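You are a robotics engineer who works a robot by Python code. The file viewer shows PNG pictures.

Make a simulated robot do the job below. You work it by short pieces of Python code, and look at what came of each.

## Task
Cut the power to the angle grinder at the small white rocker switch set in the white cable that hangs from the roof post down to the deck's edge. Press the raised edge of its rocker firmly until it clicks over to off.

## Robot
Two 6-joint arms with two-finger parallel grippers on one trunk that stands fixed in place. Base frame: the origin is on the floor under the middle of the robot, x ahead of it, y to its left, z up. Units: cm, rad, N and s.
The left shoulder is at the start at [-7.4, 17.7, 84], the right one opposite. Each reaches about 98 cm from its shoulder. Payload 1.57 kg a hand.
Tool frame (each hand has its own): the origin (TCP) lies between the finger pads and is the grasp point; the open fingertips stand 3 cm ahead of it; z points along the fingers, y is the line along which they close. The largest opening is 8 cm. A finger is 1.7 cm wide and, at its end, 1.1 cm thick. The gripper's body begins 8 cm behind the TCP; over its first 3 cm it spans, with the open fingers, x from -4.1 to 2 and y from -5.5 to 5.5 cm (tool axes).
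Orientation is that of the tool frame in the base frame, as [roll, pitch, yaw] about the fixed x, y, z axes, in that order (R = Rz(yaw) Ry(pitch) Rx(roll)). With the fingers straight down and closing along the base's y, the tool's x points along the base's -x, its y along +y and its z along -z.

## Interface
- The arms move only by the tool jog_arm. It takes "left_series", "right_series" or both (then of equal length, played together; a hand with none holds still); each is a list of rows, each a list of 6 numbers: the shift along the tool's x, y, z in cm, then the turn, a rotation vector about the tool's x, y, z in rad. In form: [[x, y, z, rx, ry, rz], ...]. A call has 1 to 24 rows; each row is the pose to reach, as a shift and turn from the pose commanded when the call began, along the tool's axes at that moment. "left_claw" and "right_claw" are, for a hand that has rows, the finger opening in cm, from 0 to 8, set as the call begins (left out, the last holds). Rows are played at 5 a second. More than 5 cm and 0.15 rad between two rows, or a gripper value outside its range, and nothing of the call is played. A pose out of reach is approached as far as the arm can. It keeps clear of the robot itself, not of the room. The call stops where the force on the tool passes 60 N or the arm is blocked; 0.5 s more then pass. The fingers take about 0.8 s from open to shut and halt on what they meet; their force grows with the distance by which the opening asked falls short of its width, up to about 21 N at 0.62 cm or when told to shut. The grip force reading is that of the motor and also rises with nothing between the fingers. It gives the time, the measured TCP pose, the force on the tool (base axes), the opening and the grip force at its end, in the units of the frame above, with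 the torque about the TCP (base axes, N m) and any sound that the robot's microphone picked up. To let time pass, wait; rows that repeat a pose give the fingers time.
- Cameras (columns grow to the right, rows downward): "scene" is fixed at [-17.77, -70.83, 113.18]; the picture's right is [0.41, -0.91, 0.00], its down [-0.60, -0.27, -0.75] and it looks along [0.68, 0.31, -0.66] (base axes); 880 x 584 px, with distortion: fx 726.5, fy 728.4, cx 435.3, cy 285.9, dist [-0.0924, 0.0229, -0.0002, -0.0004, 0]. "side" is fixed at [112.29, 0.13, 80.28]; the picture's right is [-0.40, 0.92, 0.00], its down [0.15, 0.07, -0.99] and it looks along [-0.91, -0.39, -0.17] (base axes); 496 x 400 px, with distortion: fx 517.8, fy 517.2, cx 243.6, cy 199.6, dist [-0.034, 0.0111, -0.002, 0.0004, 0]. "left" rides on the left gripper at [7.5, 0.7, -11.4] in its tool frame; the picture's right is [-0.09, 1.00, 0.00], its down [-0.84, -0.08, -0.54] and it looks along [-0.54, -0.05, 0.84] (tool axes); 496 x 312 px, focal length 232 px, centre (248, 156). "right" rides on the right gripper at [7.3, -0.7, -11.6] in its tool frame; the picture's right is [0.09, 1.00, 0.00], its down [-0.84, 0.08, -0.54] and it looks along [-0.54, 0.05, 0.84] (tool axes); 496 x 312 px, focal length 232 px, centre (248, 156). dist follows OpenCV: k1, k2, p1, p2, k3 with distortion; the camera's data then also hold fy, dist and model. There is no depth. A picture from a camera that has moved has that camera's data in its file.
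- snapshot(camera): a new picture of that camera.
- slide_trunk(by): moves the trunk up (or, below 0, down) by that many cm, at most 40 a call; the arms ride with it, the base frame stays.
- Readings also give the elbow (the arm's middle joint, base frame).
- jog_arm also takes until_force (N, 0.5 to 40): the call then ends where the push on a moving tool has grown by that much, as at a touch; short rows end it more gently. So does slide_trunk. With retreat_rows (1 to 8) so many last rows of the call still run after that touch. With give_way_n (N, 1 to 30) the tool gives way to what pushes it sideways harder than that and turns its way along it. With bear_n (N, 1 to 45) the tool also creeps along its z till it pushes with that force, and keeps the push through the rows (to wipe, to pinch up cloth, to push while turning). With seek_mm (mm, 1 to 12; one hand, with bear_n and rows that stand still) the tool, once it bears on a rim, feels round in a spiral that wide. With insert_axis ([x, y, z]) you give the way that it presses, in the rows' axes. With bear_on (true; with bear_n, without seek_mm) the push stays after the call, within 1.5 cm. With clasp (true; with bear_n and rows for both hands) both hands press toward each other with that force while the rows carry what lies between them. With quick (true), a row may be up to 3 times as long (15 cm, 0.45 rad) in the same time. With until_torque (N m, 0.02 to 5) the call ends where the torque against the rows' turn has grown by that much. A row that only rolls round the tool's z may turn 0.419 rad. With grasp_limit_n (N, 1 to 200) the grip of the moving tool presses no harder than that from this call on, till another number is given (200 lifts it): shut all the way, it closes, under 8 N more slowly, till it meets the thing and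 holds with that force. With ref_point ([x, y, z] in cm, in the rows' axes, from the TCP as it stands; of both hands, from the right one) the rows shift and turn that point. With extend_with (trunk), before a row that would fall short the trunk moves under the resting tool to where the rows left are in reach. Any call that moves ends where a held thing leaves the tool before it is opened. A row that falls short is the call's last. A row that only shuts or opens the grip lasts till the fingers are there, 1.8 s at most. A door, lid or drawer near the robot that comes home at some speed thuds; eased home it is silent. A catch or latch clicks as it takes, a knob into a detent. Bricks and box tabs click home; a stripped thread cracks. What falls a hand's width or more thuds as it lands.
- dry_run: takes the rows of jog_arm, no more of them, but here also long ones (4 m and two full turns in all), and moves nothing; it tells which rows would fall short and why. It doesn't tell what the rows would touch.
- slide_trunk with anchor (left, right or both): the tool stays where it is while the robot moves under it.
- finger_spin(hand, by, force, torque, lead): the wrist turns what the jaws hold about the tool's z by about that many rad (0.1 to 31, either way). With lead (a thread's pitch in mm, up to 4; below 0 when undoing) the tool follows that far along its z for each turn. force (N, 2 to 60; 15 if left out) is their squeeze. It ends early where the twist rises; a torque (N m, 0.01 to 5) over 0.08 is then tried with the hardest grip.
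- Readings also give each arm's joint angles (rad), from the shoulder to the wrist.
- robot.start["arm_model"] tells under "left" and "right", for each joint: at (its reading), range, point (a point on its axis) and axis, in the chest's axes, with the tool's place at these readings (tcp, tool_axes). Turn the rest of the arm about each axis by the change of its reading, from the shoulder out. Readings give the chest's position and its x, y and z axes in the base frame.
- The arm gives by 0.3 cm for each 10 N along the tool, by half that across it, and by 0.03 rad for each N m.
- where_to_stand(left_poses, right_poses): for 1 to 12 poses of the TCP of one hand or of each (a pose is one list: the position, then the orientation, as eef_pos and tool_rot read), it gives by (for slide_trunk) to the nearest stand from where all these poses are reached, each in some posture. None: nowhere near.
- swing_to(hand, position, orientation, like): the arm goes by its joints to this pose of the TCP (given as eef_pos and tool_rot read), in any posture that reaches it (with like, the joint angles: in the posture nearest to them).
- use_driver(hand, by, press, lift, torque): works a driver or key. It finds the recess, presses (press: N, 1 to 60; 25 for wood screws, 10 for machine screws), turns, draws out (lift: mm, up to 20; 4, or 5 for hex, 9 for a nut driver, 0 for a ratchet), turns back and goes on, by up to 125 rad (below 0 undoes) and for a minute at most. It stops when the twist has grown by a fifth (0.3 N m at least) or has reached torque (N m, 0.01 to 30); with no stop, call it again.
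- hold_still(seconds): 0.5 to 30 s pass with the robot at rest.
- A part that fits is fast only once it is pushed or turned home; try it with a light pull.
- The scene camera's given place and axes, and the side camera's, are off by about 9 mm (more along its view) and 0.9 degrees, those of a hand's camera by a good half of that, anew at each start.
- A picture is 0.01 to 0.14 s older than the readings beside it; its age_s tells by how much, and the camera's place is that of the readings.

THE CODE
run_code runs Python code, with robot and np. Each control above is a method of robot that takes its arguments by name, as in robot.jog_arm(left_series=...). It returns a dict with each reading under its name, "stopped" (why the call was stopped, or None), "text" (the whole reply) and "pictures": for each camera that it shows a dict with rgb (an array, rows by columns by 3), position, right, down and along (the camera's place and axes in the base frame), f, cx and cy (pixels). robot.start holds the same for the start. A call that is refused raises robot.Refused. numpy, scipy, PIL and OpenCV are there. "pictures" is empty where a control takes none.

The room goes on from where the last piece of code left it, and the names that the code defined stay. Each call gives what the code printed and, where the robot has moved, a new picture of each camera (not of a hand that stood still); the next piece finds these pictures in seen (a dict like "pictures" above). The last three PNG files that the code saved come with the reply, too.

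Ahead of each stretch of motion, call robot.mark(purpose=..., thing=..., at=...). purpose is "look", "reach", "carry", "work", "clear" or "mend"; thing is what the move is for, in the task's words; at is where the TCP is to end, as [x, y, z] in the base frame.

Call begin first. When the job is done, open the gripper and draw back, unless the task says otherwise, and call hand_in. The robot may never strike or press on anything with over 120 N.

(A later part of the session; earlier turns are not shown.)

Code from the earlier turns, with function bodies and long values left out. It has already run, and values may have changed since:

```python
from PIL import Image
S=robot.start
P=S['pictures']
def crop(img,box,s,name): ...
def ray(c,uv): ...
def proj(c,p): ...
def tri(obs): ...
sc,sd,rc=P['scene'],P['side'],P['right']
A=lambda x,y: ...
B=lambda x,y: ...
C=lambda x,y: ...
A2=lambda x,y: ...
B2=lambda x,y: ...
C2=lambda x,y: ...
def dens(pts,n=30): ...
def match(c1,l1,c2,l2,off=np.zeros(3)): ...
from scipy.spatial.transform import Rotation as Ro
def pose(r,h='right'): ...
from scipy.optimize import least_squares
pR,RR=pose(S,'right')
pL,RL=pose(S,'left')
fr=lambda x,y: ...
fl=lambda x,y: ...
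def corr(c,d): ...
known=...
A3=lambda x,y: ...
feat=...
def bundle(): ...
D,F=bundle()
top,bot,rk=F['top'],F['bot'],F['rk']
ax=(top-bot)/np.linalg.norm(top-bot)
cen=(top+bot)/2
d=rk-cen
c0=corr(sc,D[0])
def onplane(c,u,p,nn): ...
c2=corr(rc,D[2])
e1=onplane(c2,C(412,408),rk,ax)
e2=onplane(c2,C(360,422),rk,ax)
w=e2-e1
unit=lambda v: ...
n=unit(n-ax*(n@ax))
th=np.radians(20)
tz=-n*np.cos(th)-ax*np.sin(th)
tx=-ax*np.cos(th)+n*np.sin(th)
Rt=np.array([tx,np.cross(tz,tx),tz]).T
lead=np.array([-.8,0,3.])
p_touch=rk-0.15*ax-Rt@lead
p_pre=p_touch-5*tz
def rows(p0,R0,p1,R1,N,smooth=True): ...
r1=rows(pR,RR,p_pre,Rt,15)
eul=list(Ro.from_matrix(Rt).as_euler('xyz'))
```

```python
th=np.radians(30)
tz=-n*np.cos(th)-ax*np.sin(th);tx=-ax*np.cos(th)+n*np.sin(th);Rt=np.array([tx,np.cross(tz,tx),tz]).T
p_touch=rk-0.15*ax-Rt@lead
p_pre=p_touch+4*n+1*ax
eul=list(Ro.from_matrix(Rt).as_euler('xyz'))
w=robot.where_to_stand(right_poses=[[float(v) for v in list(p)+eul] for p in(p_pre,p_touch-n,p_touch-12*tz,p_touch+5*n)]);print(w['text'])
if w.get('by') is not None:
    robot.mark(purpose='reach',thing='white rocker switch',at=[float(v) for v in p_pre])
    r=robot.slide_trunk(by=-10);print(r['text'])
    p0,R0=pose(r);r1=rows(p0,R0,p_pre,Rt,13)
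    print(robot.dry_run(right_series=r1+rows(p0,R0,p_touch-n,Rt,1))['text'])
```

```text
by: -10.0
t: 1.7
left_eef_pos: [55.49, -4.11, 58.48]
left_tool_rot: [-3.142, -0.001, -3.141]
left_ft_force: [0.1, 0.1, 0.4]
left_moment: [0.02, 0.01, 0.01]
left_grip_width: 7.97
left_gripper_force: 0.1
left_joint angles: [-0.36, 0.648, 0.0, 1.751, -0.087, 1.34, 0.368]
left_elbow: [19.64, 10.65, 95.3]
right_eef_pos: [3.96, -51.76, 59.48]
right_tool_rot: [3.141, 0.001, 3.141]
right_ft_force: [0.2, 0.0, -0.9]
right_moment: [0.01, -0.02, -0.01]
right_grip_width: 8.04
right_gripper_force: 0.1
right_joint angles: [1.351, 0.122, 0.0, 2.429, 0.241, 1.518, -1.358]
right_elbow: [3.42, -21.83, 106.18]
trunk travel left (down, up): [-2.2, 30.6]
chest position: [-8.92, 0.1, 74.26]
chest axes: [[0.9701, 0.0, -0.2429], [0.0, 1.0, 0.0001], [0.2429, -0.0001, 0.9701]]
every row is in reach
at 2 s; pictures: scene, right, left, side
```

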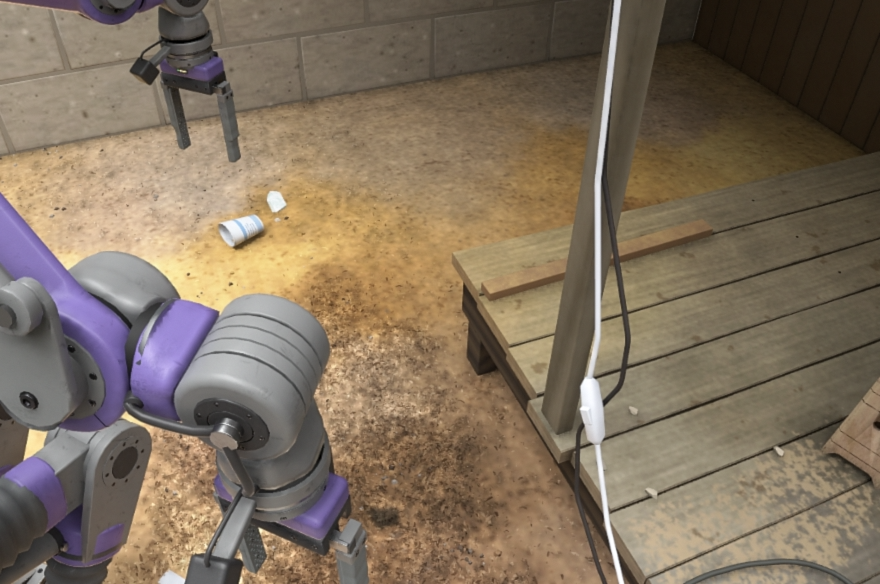

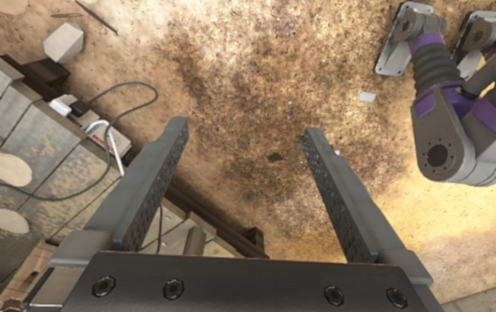

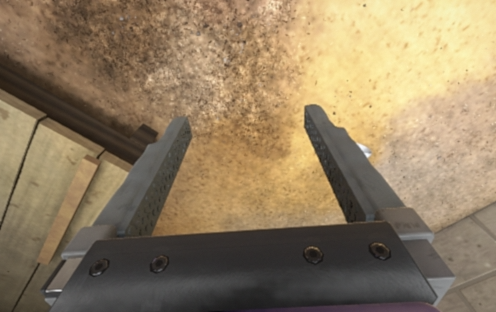

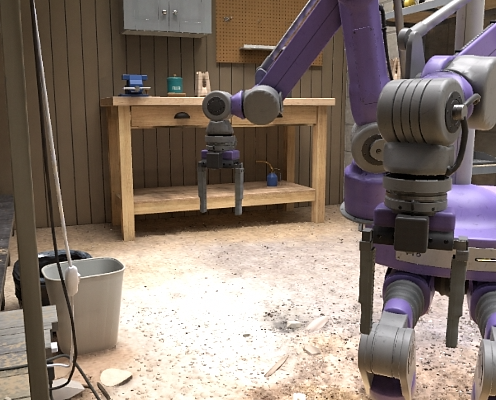

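```python
robot.mark(purpose='reach',thing='white rocker switch',at=[float(v) for v in p_pre])
r=robot.jog_arm(right_series=r1,right_claw=0);print(r['text'])
print(p_pre,eul)
Q={k:robot.snapshot(camera=k)['pictures'][k] for k in('scene','side','right')}
crop(Q['scene']['rgb'],(500,340,640,470),7,'a.png')
crop(Q['side']['rgb'],(45,235,135,310),11,'b.png')
crop(Q['right']['rgb'],(180,20,320,190),6,'c.png')
```

```text
t: 4.7
left_eef_pos: [55.51, -4.1, 58.43]
left_tool_rot: [-3.142, -0.001, -3.141]
left_ft_force: [-0.2, -0.4, -0.3]
left_moment: [0.0, 0.02, -0.02]
left_grip_width: 7.97
left_gripper_force: 0.1
left_joint angles: [-0.36, 0.649, 0.0, 1.751, -0.087, 1.34, 0.368]
left_elbow: [19.64, 10.65, 95.3]
right_eef_pos: [30.47, -63.23, 51.94]
right_tool_rot: [-2.525, 0.724, -3.016]
right_ft_force: [-0.5, 0.1, -0.5]
right_moment: [0.03, -0.02, 0.06]
right_grip_width: 0.0
right_gripper_force: 15.7
right_joint angles: [0.958, 0.649, 0.0, 2.779, 0.613, 0.574, -1.103]
right_elbow: [12.62, -34.56, 97.32]
right joints allow a turn about the tool's z of: [4.014, -1.92]
trunk travel left (down, up): [-2.2, 30.6]
chest position: [-8.91, 0.1, 74.25]
chest axes: [[0.97, 0.0, -0.243], [0.0, 1.0, 0.0], [0.243, 0.0, 0.97]]
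[ 30.455 -63.294  52.124] [np.float64(-2.520158248475552), np.float64(0.7259281777549598), np.float64(-3.012387722127903)]
at 5 s; pictures: scene, right, side, a.png, b.png, c.png
```

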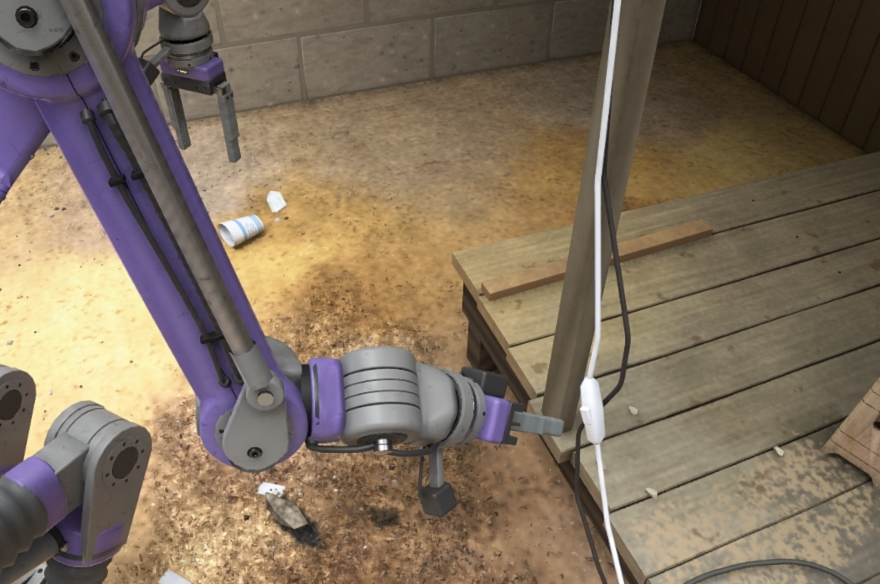

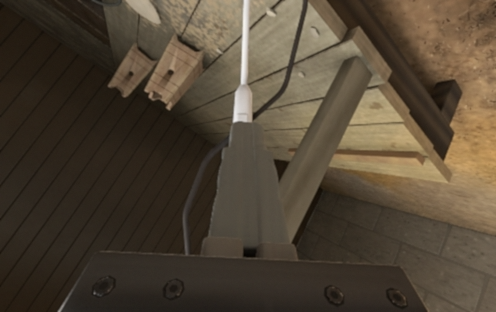

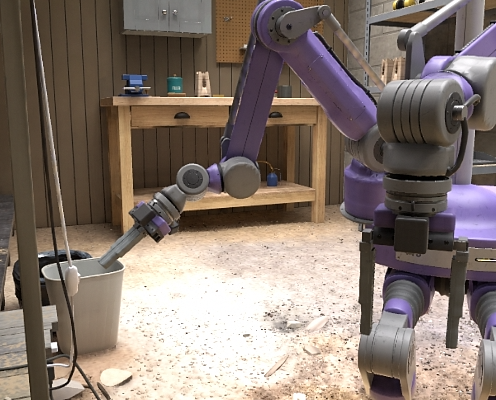

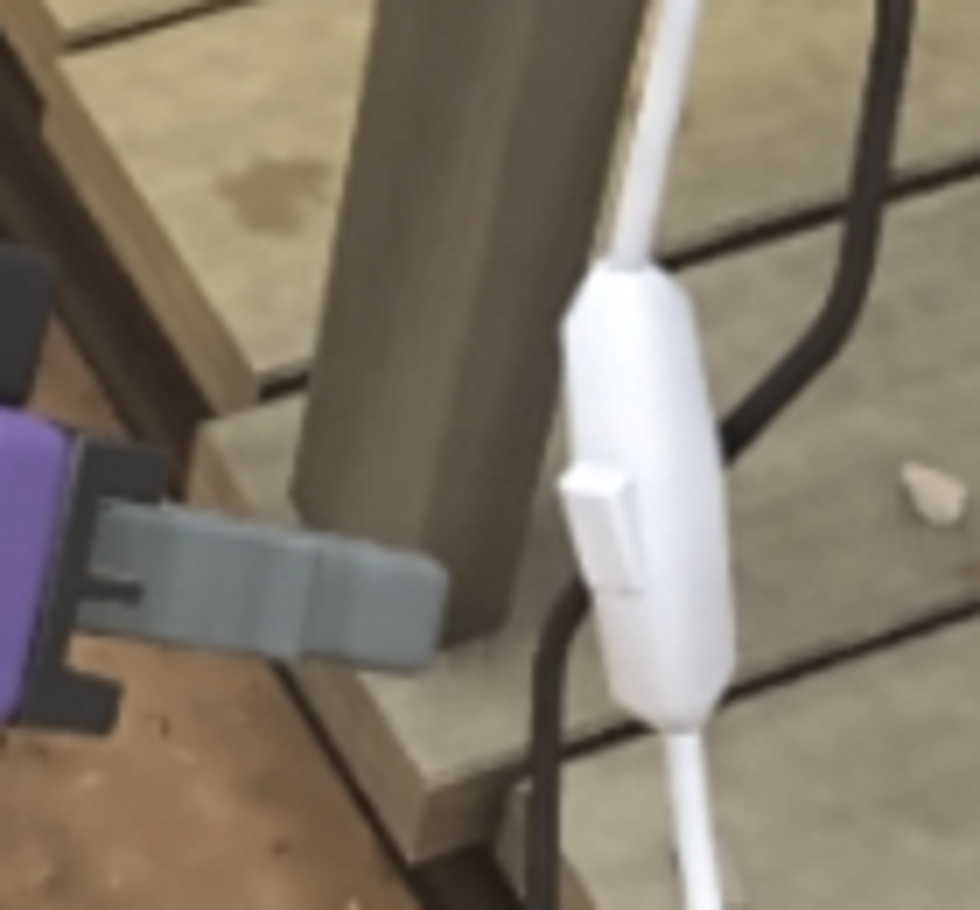

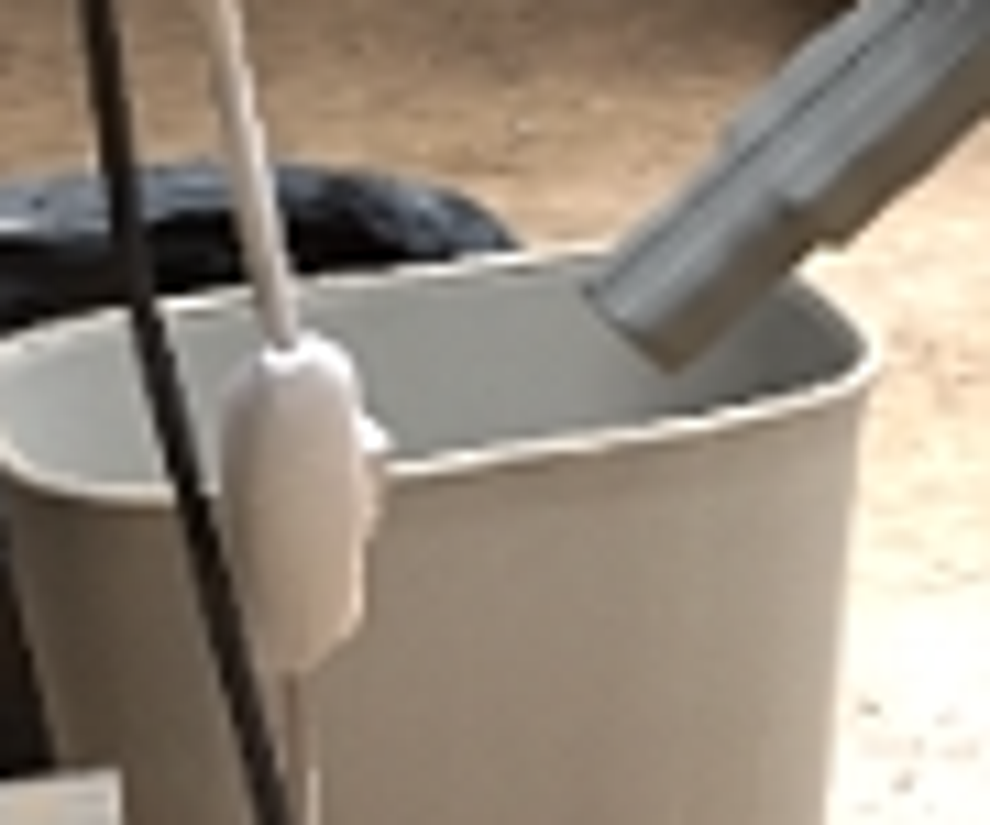

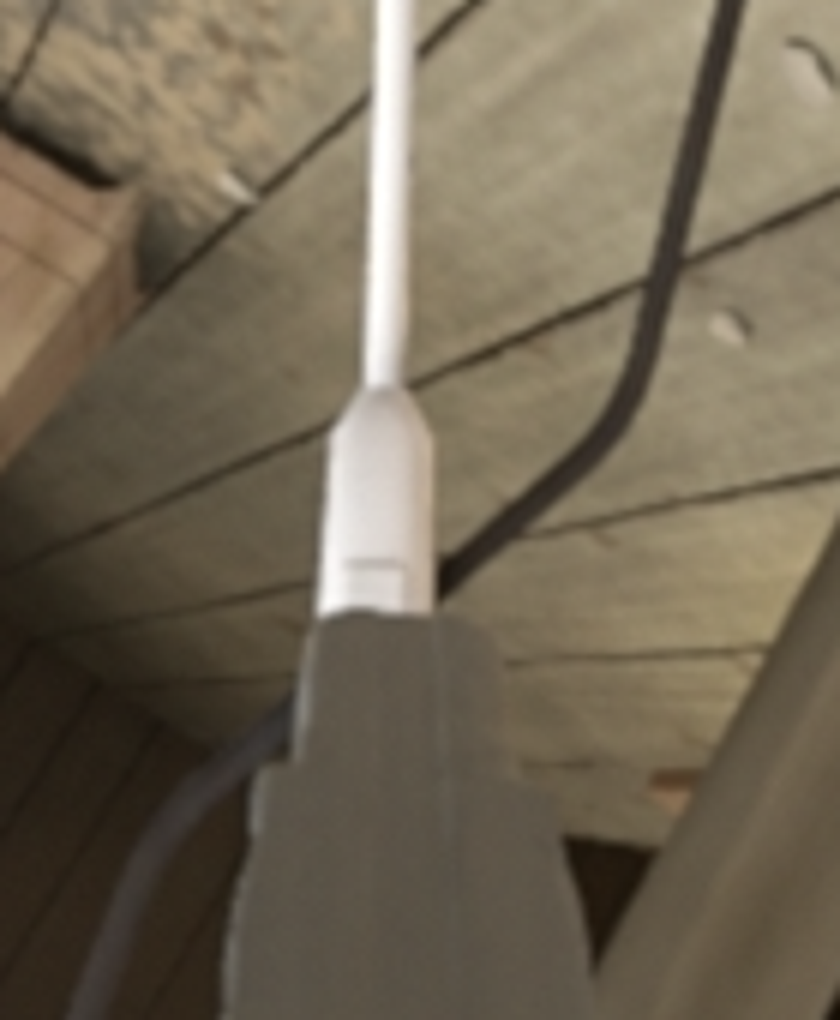

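```python
from PIL import ImageDraw
p1,R1=pose(r);rc2=Q['right']
C4=lambda x,y:(180+x/6-.5,20+y/6-.5)
feat['bot'].append((2,rc2,C4(384,388)))
feat['stone'].append((2,rc2,C4(728,327)))
feat['rlow']=[(0,sc,A3(250,760)),(2,rc2,C4(375,564))]
D,F=bundle();print(D)
def overlay(c,box,s,name,p,R,extra=[]):
    im=Image.fromarray(c['rgb']).crop(box);im=im.resize((im.width*s,im.height*s),Image.BICUBIC);dr=ImageDraw.Draw(im)
    T=lambda q:tuple((proj(c,q)[0]+.5-np.array(box[:2]))*s)
    for y in(-1.1,0,1.1):
        pts=[T(p+R@np.array(v)) for v in[(-.85,y,0),(-.85,y,3),(.85,y,3),(.85,y,0)]]
        dr.line(pts,fill=(255,0,0) if y==0 else (0,255,255),width=1)
    for q in extra:
        x,y=T(q);dr.ellipse((x-3,y-3,x+3,y+3),fill=(0,200,0))
    im.save(name)
ex=[F[k] for k in('top','bot','rk','rlow')]
overlay(corr(Q['scene'],D[0]),(520,370,620,455),10,'a.png',p1,R1,ex)
overlay(corr(Q['side'],D[1]),(55,240,130,305),13,'b.png',p1,R1,ex)
overlay(corr(Q['right'],D[2]),(205,75,290,170),10,'c.png',p1,R1,ex)
```

```text
res [ 0.6  1.1  2.  -0.   2.1  0.1  0.3 -0.6  0.4 -0.3  0.6  0.7  0.3 -0.5
  0.5  0.9  0.7  0.7  1.1 -0.2  0.4  1.2 -1.2 -0.4  0.6 -0.5  0.3  0.3
 -0.3  0.   0.6  0.3  0.5 -0.  -0.3  0.2  0.4  0.3  0.4 -0.  -0.6 -0.5
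  0.1 -0.7  0.1  0.8  0.1 -0.4 -0.2  0.7 -0.1 -0.2 -0.   0.  -0.2 -0.3
 -0.2 -0.5 -0.1  0.  -0.2 -0.4 -0.1  0.2 -0.4 -0.3  0.3  0.1  0.2  0.2
  0.2 -0.5  0.   0.5 -0.   0.   0.   0.1  0.1  0.1  0.1  0.1]
top [ 38.759 -66.248  51.779] [0.205 0.111 0.148]
bot [ 36.073 -68.944  44.701] [0.182 0.116 0.114]
rk [ 36.235 -66.569  49.282] [0.197 0.115 0.153]
stone [ 59.085 -72.05   25.932] [0.633 0.205 0.508]
leaf [ 38.759 -39.156   5.025] [3.523 1.846 6.598]
rlow [ 35.994 -67.413  47.51 ] [0.216 0.114 0.113]
[[ 0.35   0.58   1.76  -0.     0.021  0.001]
 [ 0.156 -0.326  0.36  -0.003  0.006  0.007]
 [ 0.092 -0.144  0.233  0.005  0.004  0.004]]
at 5 s; pictures: a.png, b.png, c.png
```

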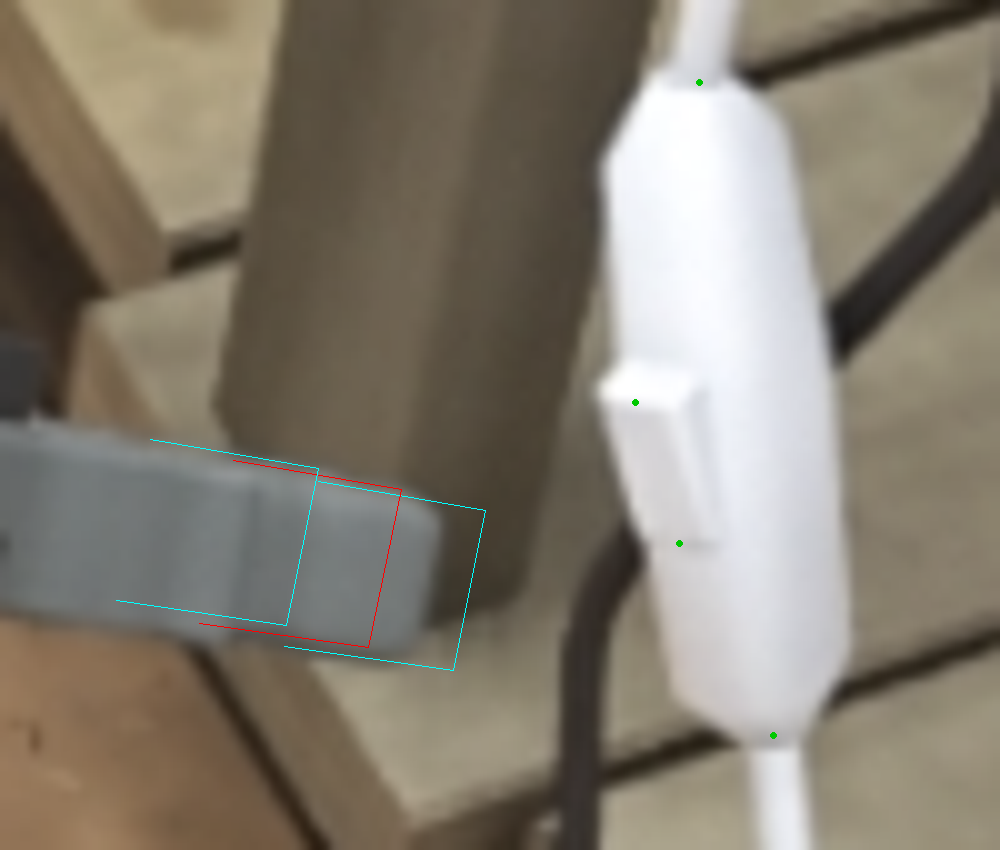

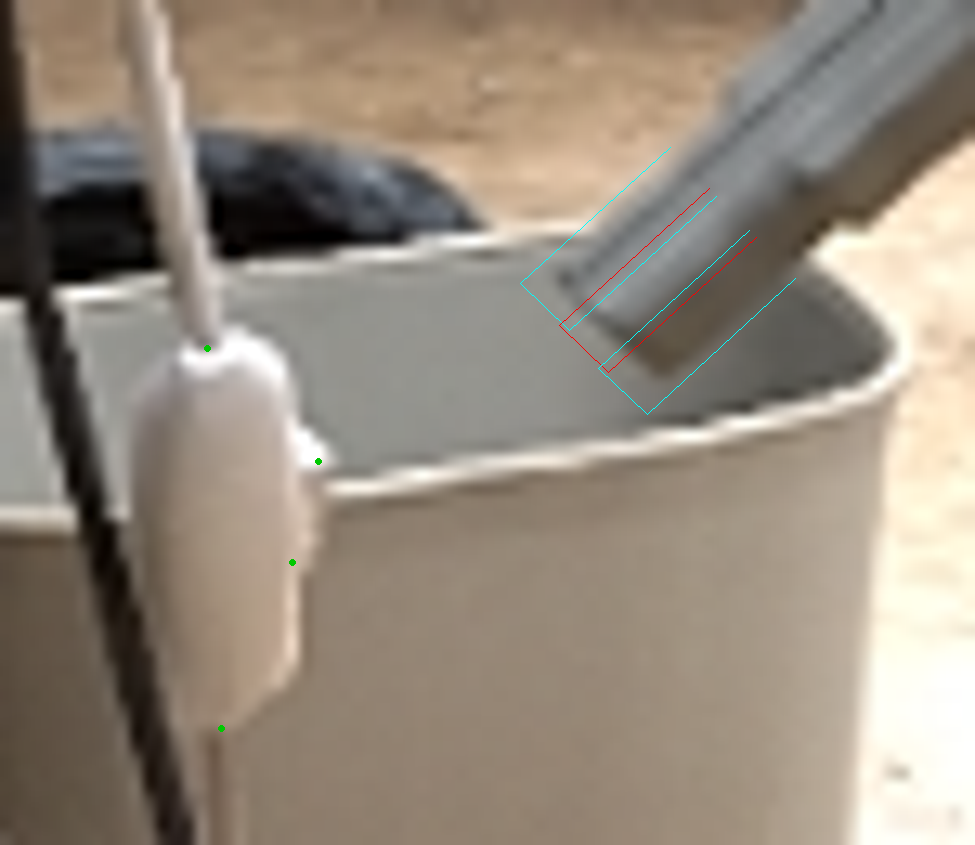

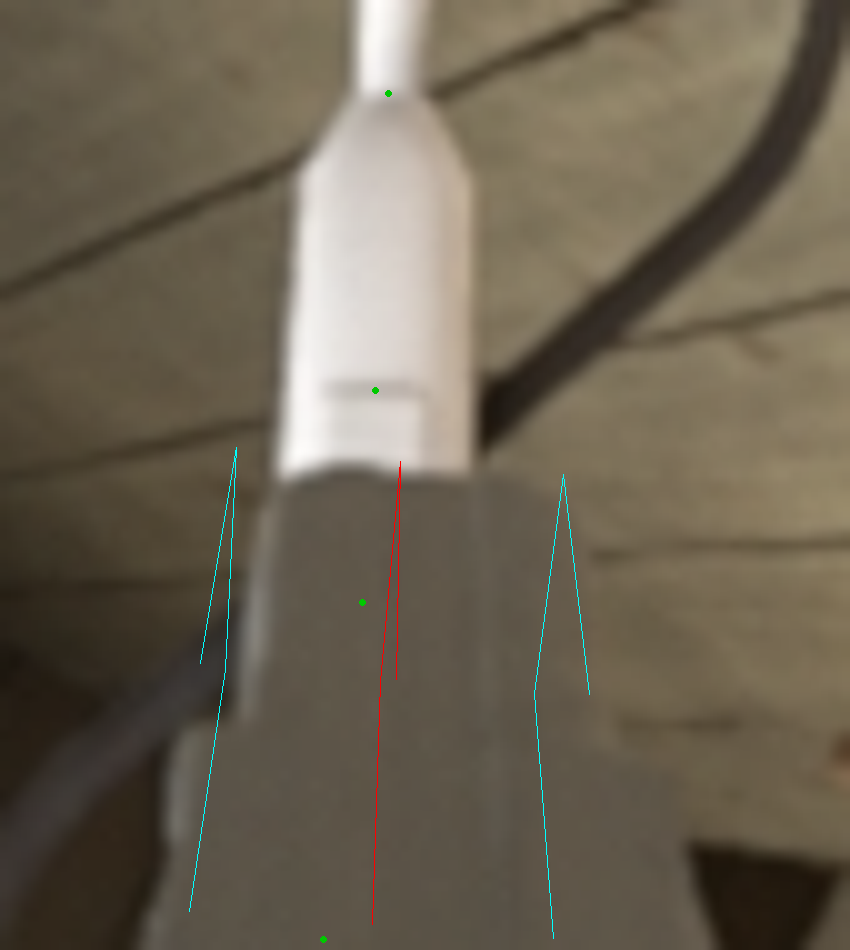

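```python
kn=[(i,c,(pR,RR) if np.linalg.norm(p-pR)<10 else (pL,RL),None,u,p) for i,c,p,u in known]
kn=[(i,c,T,T[1].T@(p-T[0]),u,1.5 if i==0 else 1.) for i,c,T,_,u,p in kn]
kn+=[(1,sd,(p1,R1),np.array([0,0,3.]),(101.4,264.6),.5),(0,sc,(p1,R1),np.array([0,-.85,3.]),(562.7,427.5),.8),(2,rc2,(p1,R1),np.array([.85,0,3.]),(245.5,121.5),1.)]
def bundle():
    names=list(feat)
    x0=np.r_[np.zeros(19),np.concatenate([F[k] for k in names])]
    sig=np.r_[[.55,.55,.9,.01,.01,.01]*2,[.3,.3,.45,.006,.006,.006],.25]
    def f(x):
        D=x[:18].reshape(3,6);r=[x[:19]/sig]
        for i,c,T,q,u,s in kn:r.append((proj(corr(c,D[i]),T[0]+T[1]@(q+[0,0,x[18]]))[0]-u)/s)
        for j,k in enumerate(names):
            for i,c,u in feat[k]:r.append((proj(corr(c,D[i]),x[19+3*j:22+3*j])[0]-u)/(2 if k=='leaf' else .7))
        return np.concatenate(r)
    s=least_squares(f,x0);print('res',np.round(s.fun,1),'dL',s.x[18])
    for j,k in enumerate(names):print(k,s.x[19+3*j:22+3*j])
    return s.x[:18].reshape(3,6),{k:s.x[19+3*j:22+3*j] for j,k in enumerate(names)},s.x[18]
D,F,dL=bundle();print(D)
wv=np.cross(ax,n);Bm=np.array([n,ax,wv])
lead=np.array([-.8,0,3+dL])
print('lead rel. raised edge (n,ax,w)',Bm@(p1+R1@lead-F['rk']))
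for k in('top','bot','rlow'):print(k,Bm@(F[k]-F['rk']))
```

```text
res [ 0.7  0.6  1.7 -0.2  2.1  0.2 -0.3 -0.9 -0.2 -0.3  0.8  0.2  0.2 -0.1
  0.2  1.2  0.8  0.6 -0.7  1.1 -0.4  0.5  1.  -1.4 -0.7  0.5 -0.5  0.2
  0.3 -0.5  0.   1.2 -0.1  1.1 -0.5  0.2 -0.1  0.7  0.1  0.6 -0.2 -1.3
 -0.4  0.3 -0.4  0.3  1.   0.2 -0.1 -0.1  1.  -0.8  1.   0.   1.  -0.8
 -0.6  0.  -0.3  0.1  0.1 -0.2 -0.4 -0.1 -0.6 -0.1 -0.4  0.  -0.6 -0.
  0.2 -0.3 -0.3  0.4  0.   0.1  0.1  0.2 -0.5 -0.   0.4 -0.   0.   0.
  0.1 -0.1 -0.1 -0.1 -0.1] dL -0.1699295821505559
top [ 38.98  -66.322  51.671]
bot [ 36.238 -69.038  44.604]
rk [ 36.432 -66.643  49.166]
stone [ 59.416 -72.156  25.594]
leaf [ 39.03  -38.988   4.381]
rlow [ 36.112 -67.477  47.491]
[[ 0.408  0.346  1.499 -0.002  0.021  0.002]
 [-0.172 -0.487 -0.219 -0.003  0.008  0.002]
 [ 0.066 -0.037  0.087  0.007  0.005  0.004]]
lead rel. raised edge (n,ax,w) [ 4.39   0.848 -0.06 ]
top [-1.678  3.17   0.106]
bot [-1.652 -4.883  0.117]
rlow [-0.365 -1.861  0.074]
at 5 s; pictures: none, as the robot has not moved
```

```python
p_touch=F['rk']-0.2*ax-R1@lead
path=[p1+(p_touch+0.8*n-p1)*s for s in(.12,.35,.6,.83,1)]+[p_touch+d*n for d in(.45,.2,0,-.15,-.3,-.45,-.6,-.72,-.84,-.95)]
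robot.mark(purpose='work',thing='raised edge of the white rocker switch',at=[float(v) for v in p_touch-.5*n])
r=robot.jog_arm(right_series=[[float(v) for v in R1.T@(p-p1)]+[0,0,0] for p in path],until_force=14);print(r['text'])
p2,R2=pose(r);print('lead rel',Bm@(p2+R2@lead-F['rk']),'force',Bm@np.array(r['right_ft_force']))
Q2={k:robot.snapshot(camera=k)['pictures'][k] for k in('scene','side','right')}
crop(Q2['scene']['rgb'],(530,370,620,455),10,'a.png')
crop(Q2['side']['rgb'],(55,240,130,305),13,'b.png')
crop(Q2['right']['rgb'],(205,45,290,170),8,'c.png')
```

```text
t: 8.4
left_eef_pos: [55.51, -4.09, 58.43]
left_tool_rot: [-3.142, -0.001, -3.141]
left_ft_force: [-0.5, 0.5, -0.4]
left_moment: [-0.02, 0.01, 0.01]
left_grip_width: 7.97
left_gripper_force: 0.1
left_joint angles: [-0.358, 0.649, 0.0, 1.751, -0.087, 1.34, 0.368]
left_elbow: [19.64, 10.65, 95.3]
right_eef_pos: [34.2, -65.32, 50.28]
right_tool_rot: [-2.525, 0.723, -3.015]
right_ft_force: [-0.3, 0.5, 0.0]
right_moment: [-0.01, 0.05, -0.03]
right_grip_width: 0.0
right_gripper_force: 15.9
right_joint angles: [0.913, 0.726, 0.0, 2.705, 0.552, 0.55, -1.031]
right_elbow: [13.71, -35.69, 94.97]
right joints allow a turn about the tool's z of: [4.014, -1.92]
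trunk travel left (down, up): [-2.2, 30.6]
chest position: [-8.92, 0.1, 74.25]
chest axes: [[0.9701, 0.0, -0.2429], [0.0, 1.0, 0.0], [0.2429, 0.0, 0.9701]]
heard: click
stopped in row 14 (right hand): the force on the tool changed by as much as was asked; the commanded pose now lies on the row's line, as far along as the tool got
lead rel [-0.106 -0.059 -0.035] force [ 0.466  0.068 -0.344]
at 8 s; pictures: scene, right, side, a.png, b.png, c.png
```

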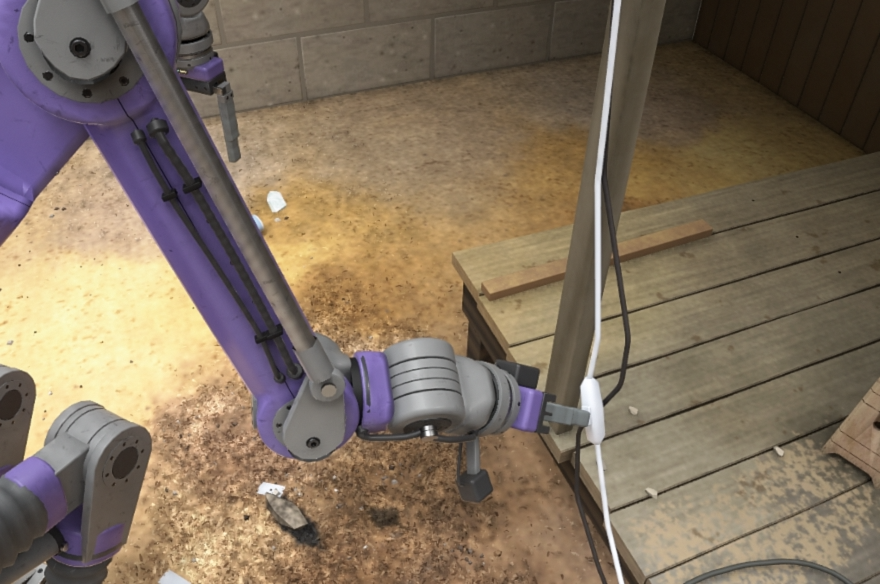

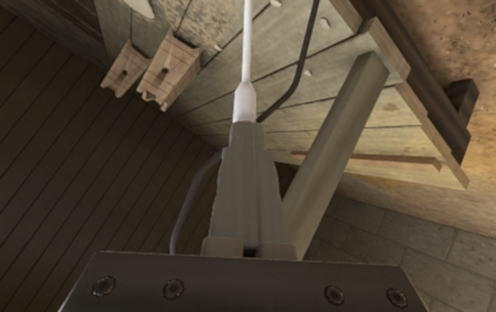

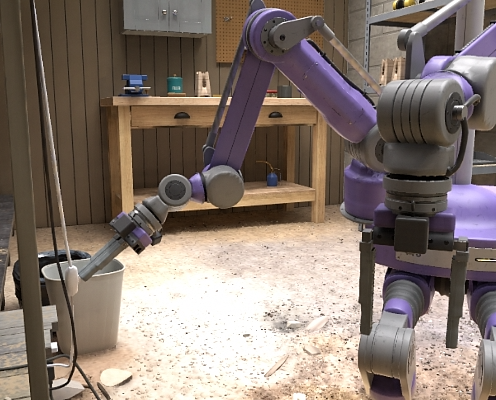

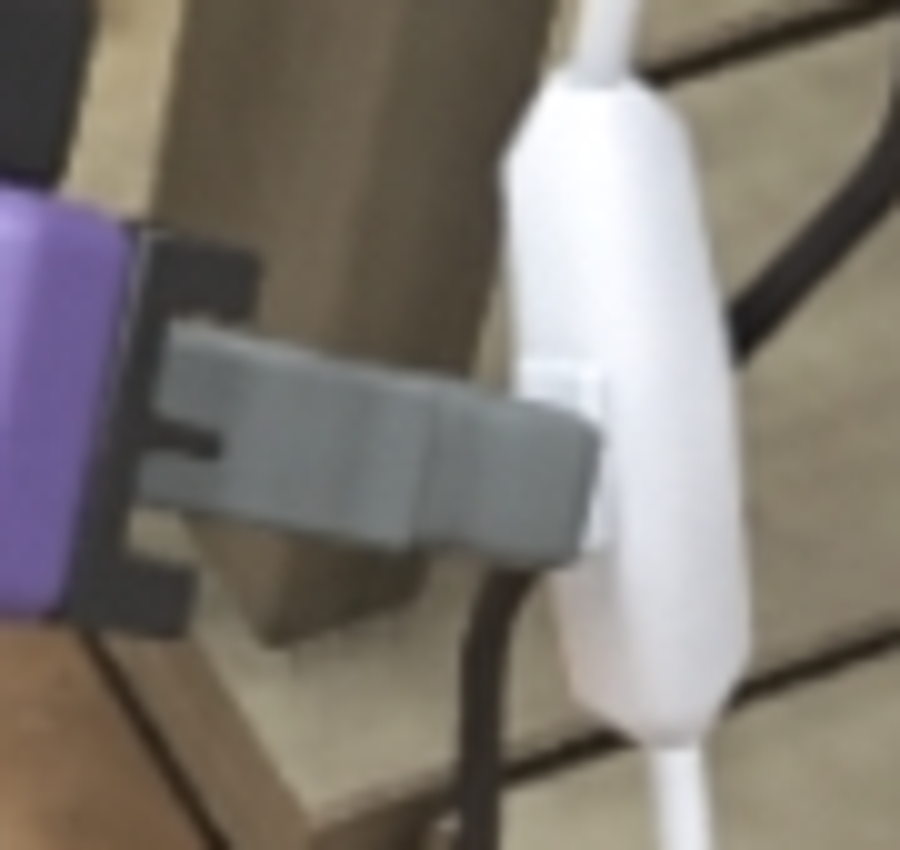

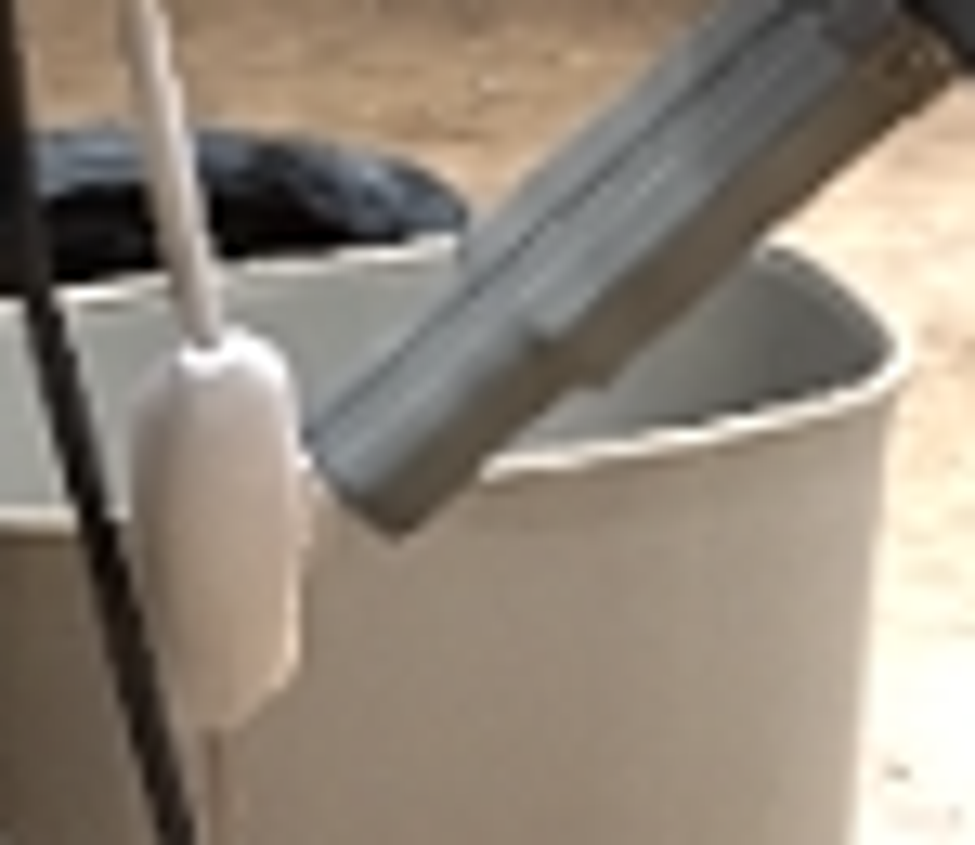

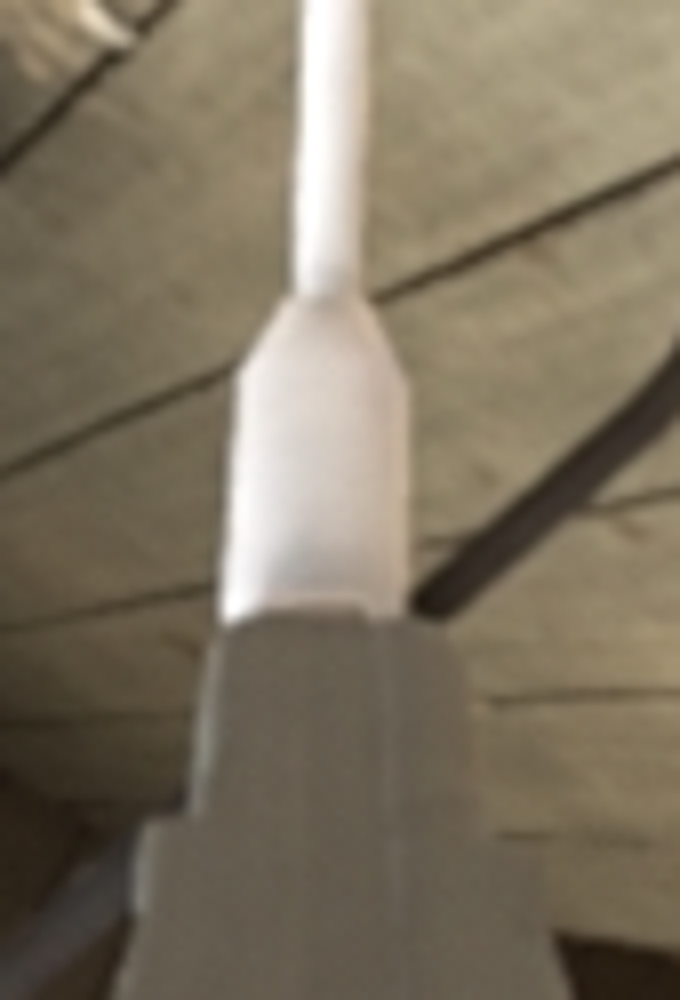

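```python
p_end=p2-14*tz+np.array([0,0,1.5])
r3=rows(p2,R2,p_end,R2,7)
t=robot.dry_run(right_series=r3)['text'];print(t)
if 'every row' in t:
    robot.mark(purpose='clear',thing='white rocker switch',at=[float(v) for v in p_end])
    r=robot.jog_arm(right_series=r3,right_claw=8);print(r['text'])
    Q3={k:robot.snapshot(camera=k)['pictures'][k] for k in('scene','side','right')}
    def pair(a,b,box,s,name):
        x0,y0,x1,y1=box;im=np.hstack([a[y0:y1,x0:x1],b[y0:y1,x0:x1]]);crop(im,(0,0,im.shape[1],im.shape[0]),s,name)
    pair(P['scene']['rgb'],Q3['scene']['rgb'],(570,370,615,450),12,'a.png')
    pair(P['side']['rgb'],Q3['side']['rgb'],(55,255,90,305),15,'b.png')
    crop(Q3['right']['rgb'],(215,35,285,125),10,'c.png')
```

```text
every row is in reach
t: 10.2
left_eef_pos: [55.5, -4.09, 58.43]
left_tool_rot: [-3.142, -0.001, -3.141]
left_ft_force: [-1.0, -0.6, 0.7]
left_moment: [0.03, -0.02, 0.0]
left_grip_width: 7.97
left_gripper_force: 0.1
left_joint angles: [-0.36, 0.649, 0.0, 1.751, -0.087, 1.342, 0.368]
left_elbow: [19.64, 10.65, 95.3]
right_eef_pos: [25.6, -58.26, 60.25]
right_tool_rot: [-2.525, 0.723, -3.013]
right_ft_force: [-0.6, -0.1, -0.2]
right_moment: [0.0, 0.03, 0.01]
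right_grip_width: 7.98
right_gripper_force: 0.1
right_joint angles: [1.033, 0.291, 0.0, 2.67, 0.698, 0.621, -1.21]
right_elbow: [7.08, -25.8, 104.14]
right joints allow a turn about the tool's z of: [4.189, -1.745]
trunk travel left (down, up): [-2.2, 30.6]
chest position: [-8.92, 0.11, 74.25]
chest axes: [[0.9701, 0.0, -0.2428], [0.0, 1.0, -0.0001], [0.2428, 0.0001, 0.9701]]
at 10 s; pictures: scene, right, side, a.png, b.png, c.png
```

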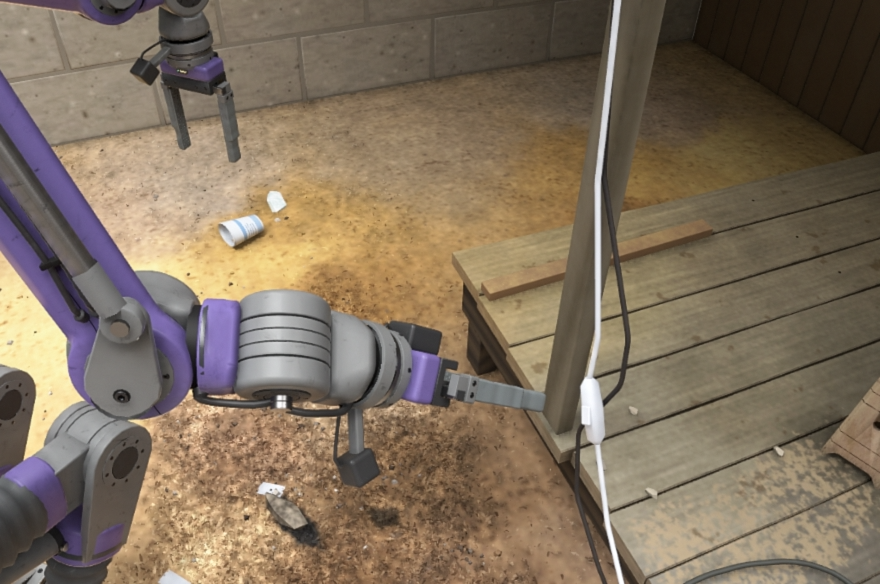

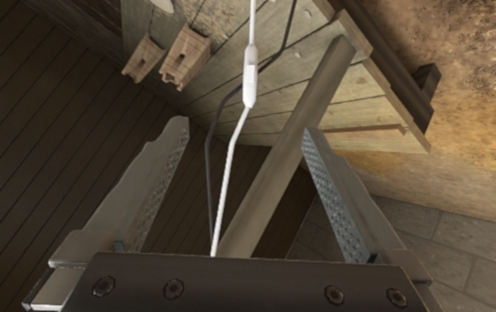

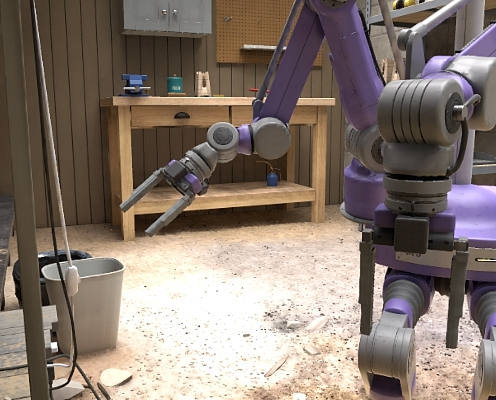

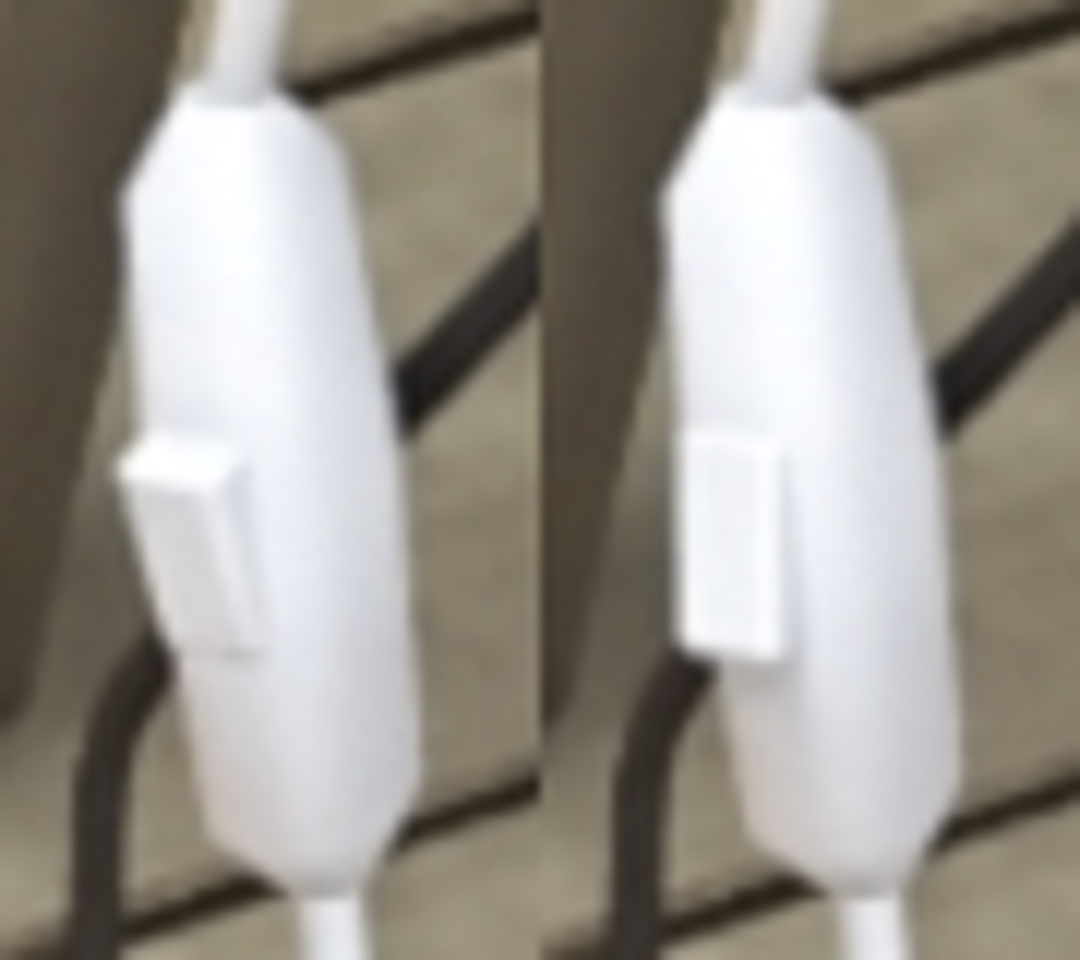

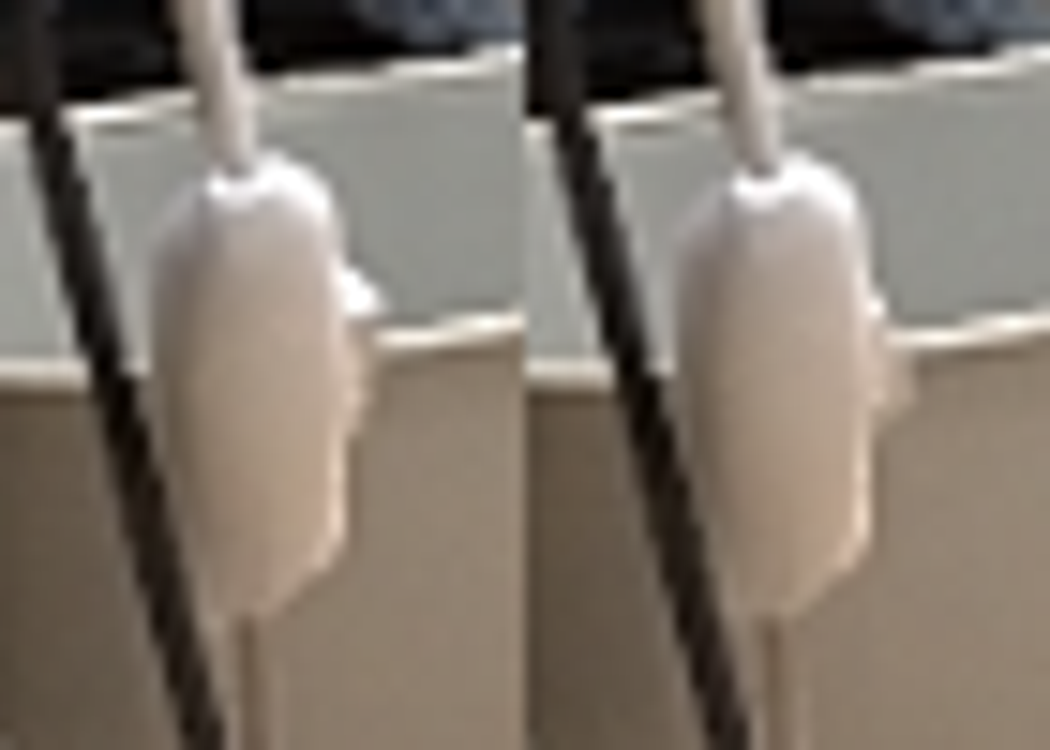

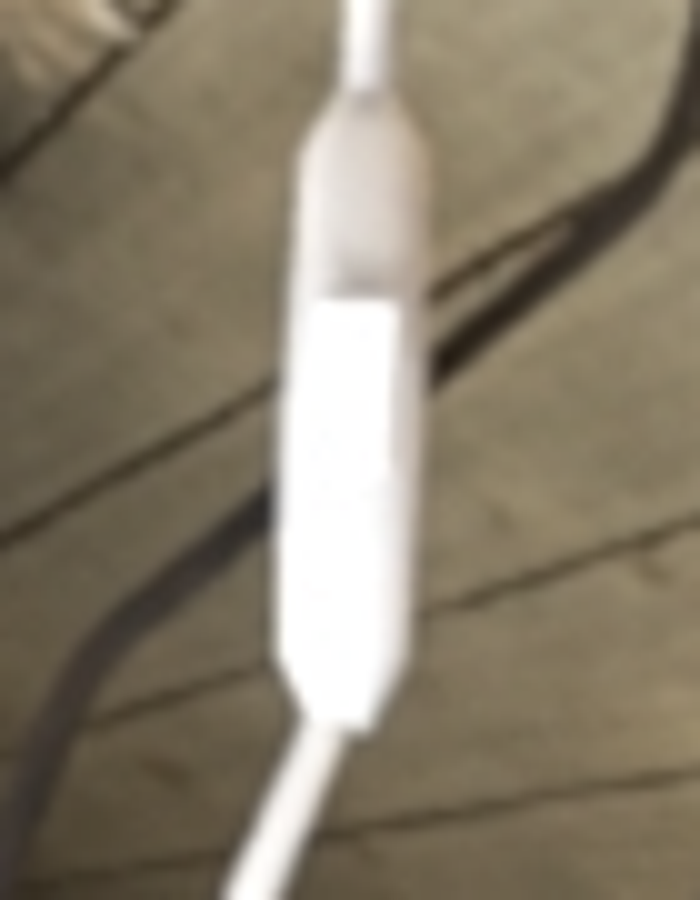

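Request:
hand_in()

```text
Handed in.
```

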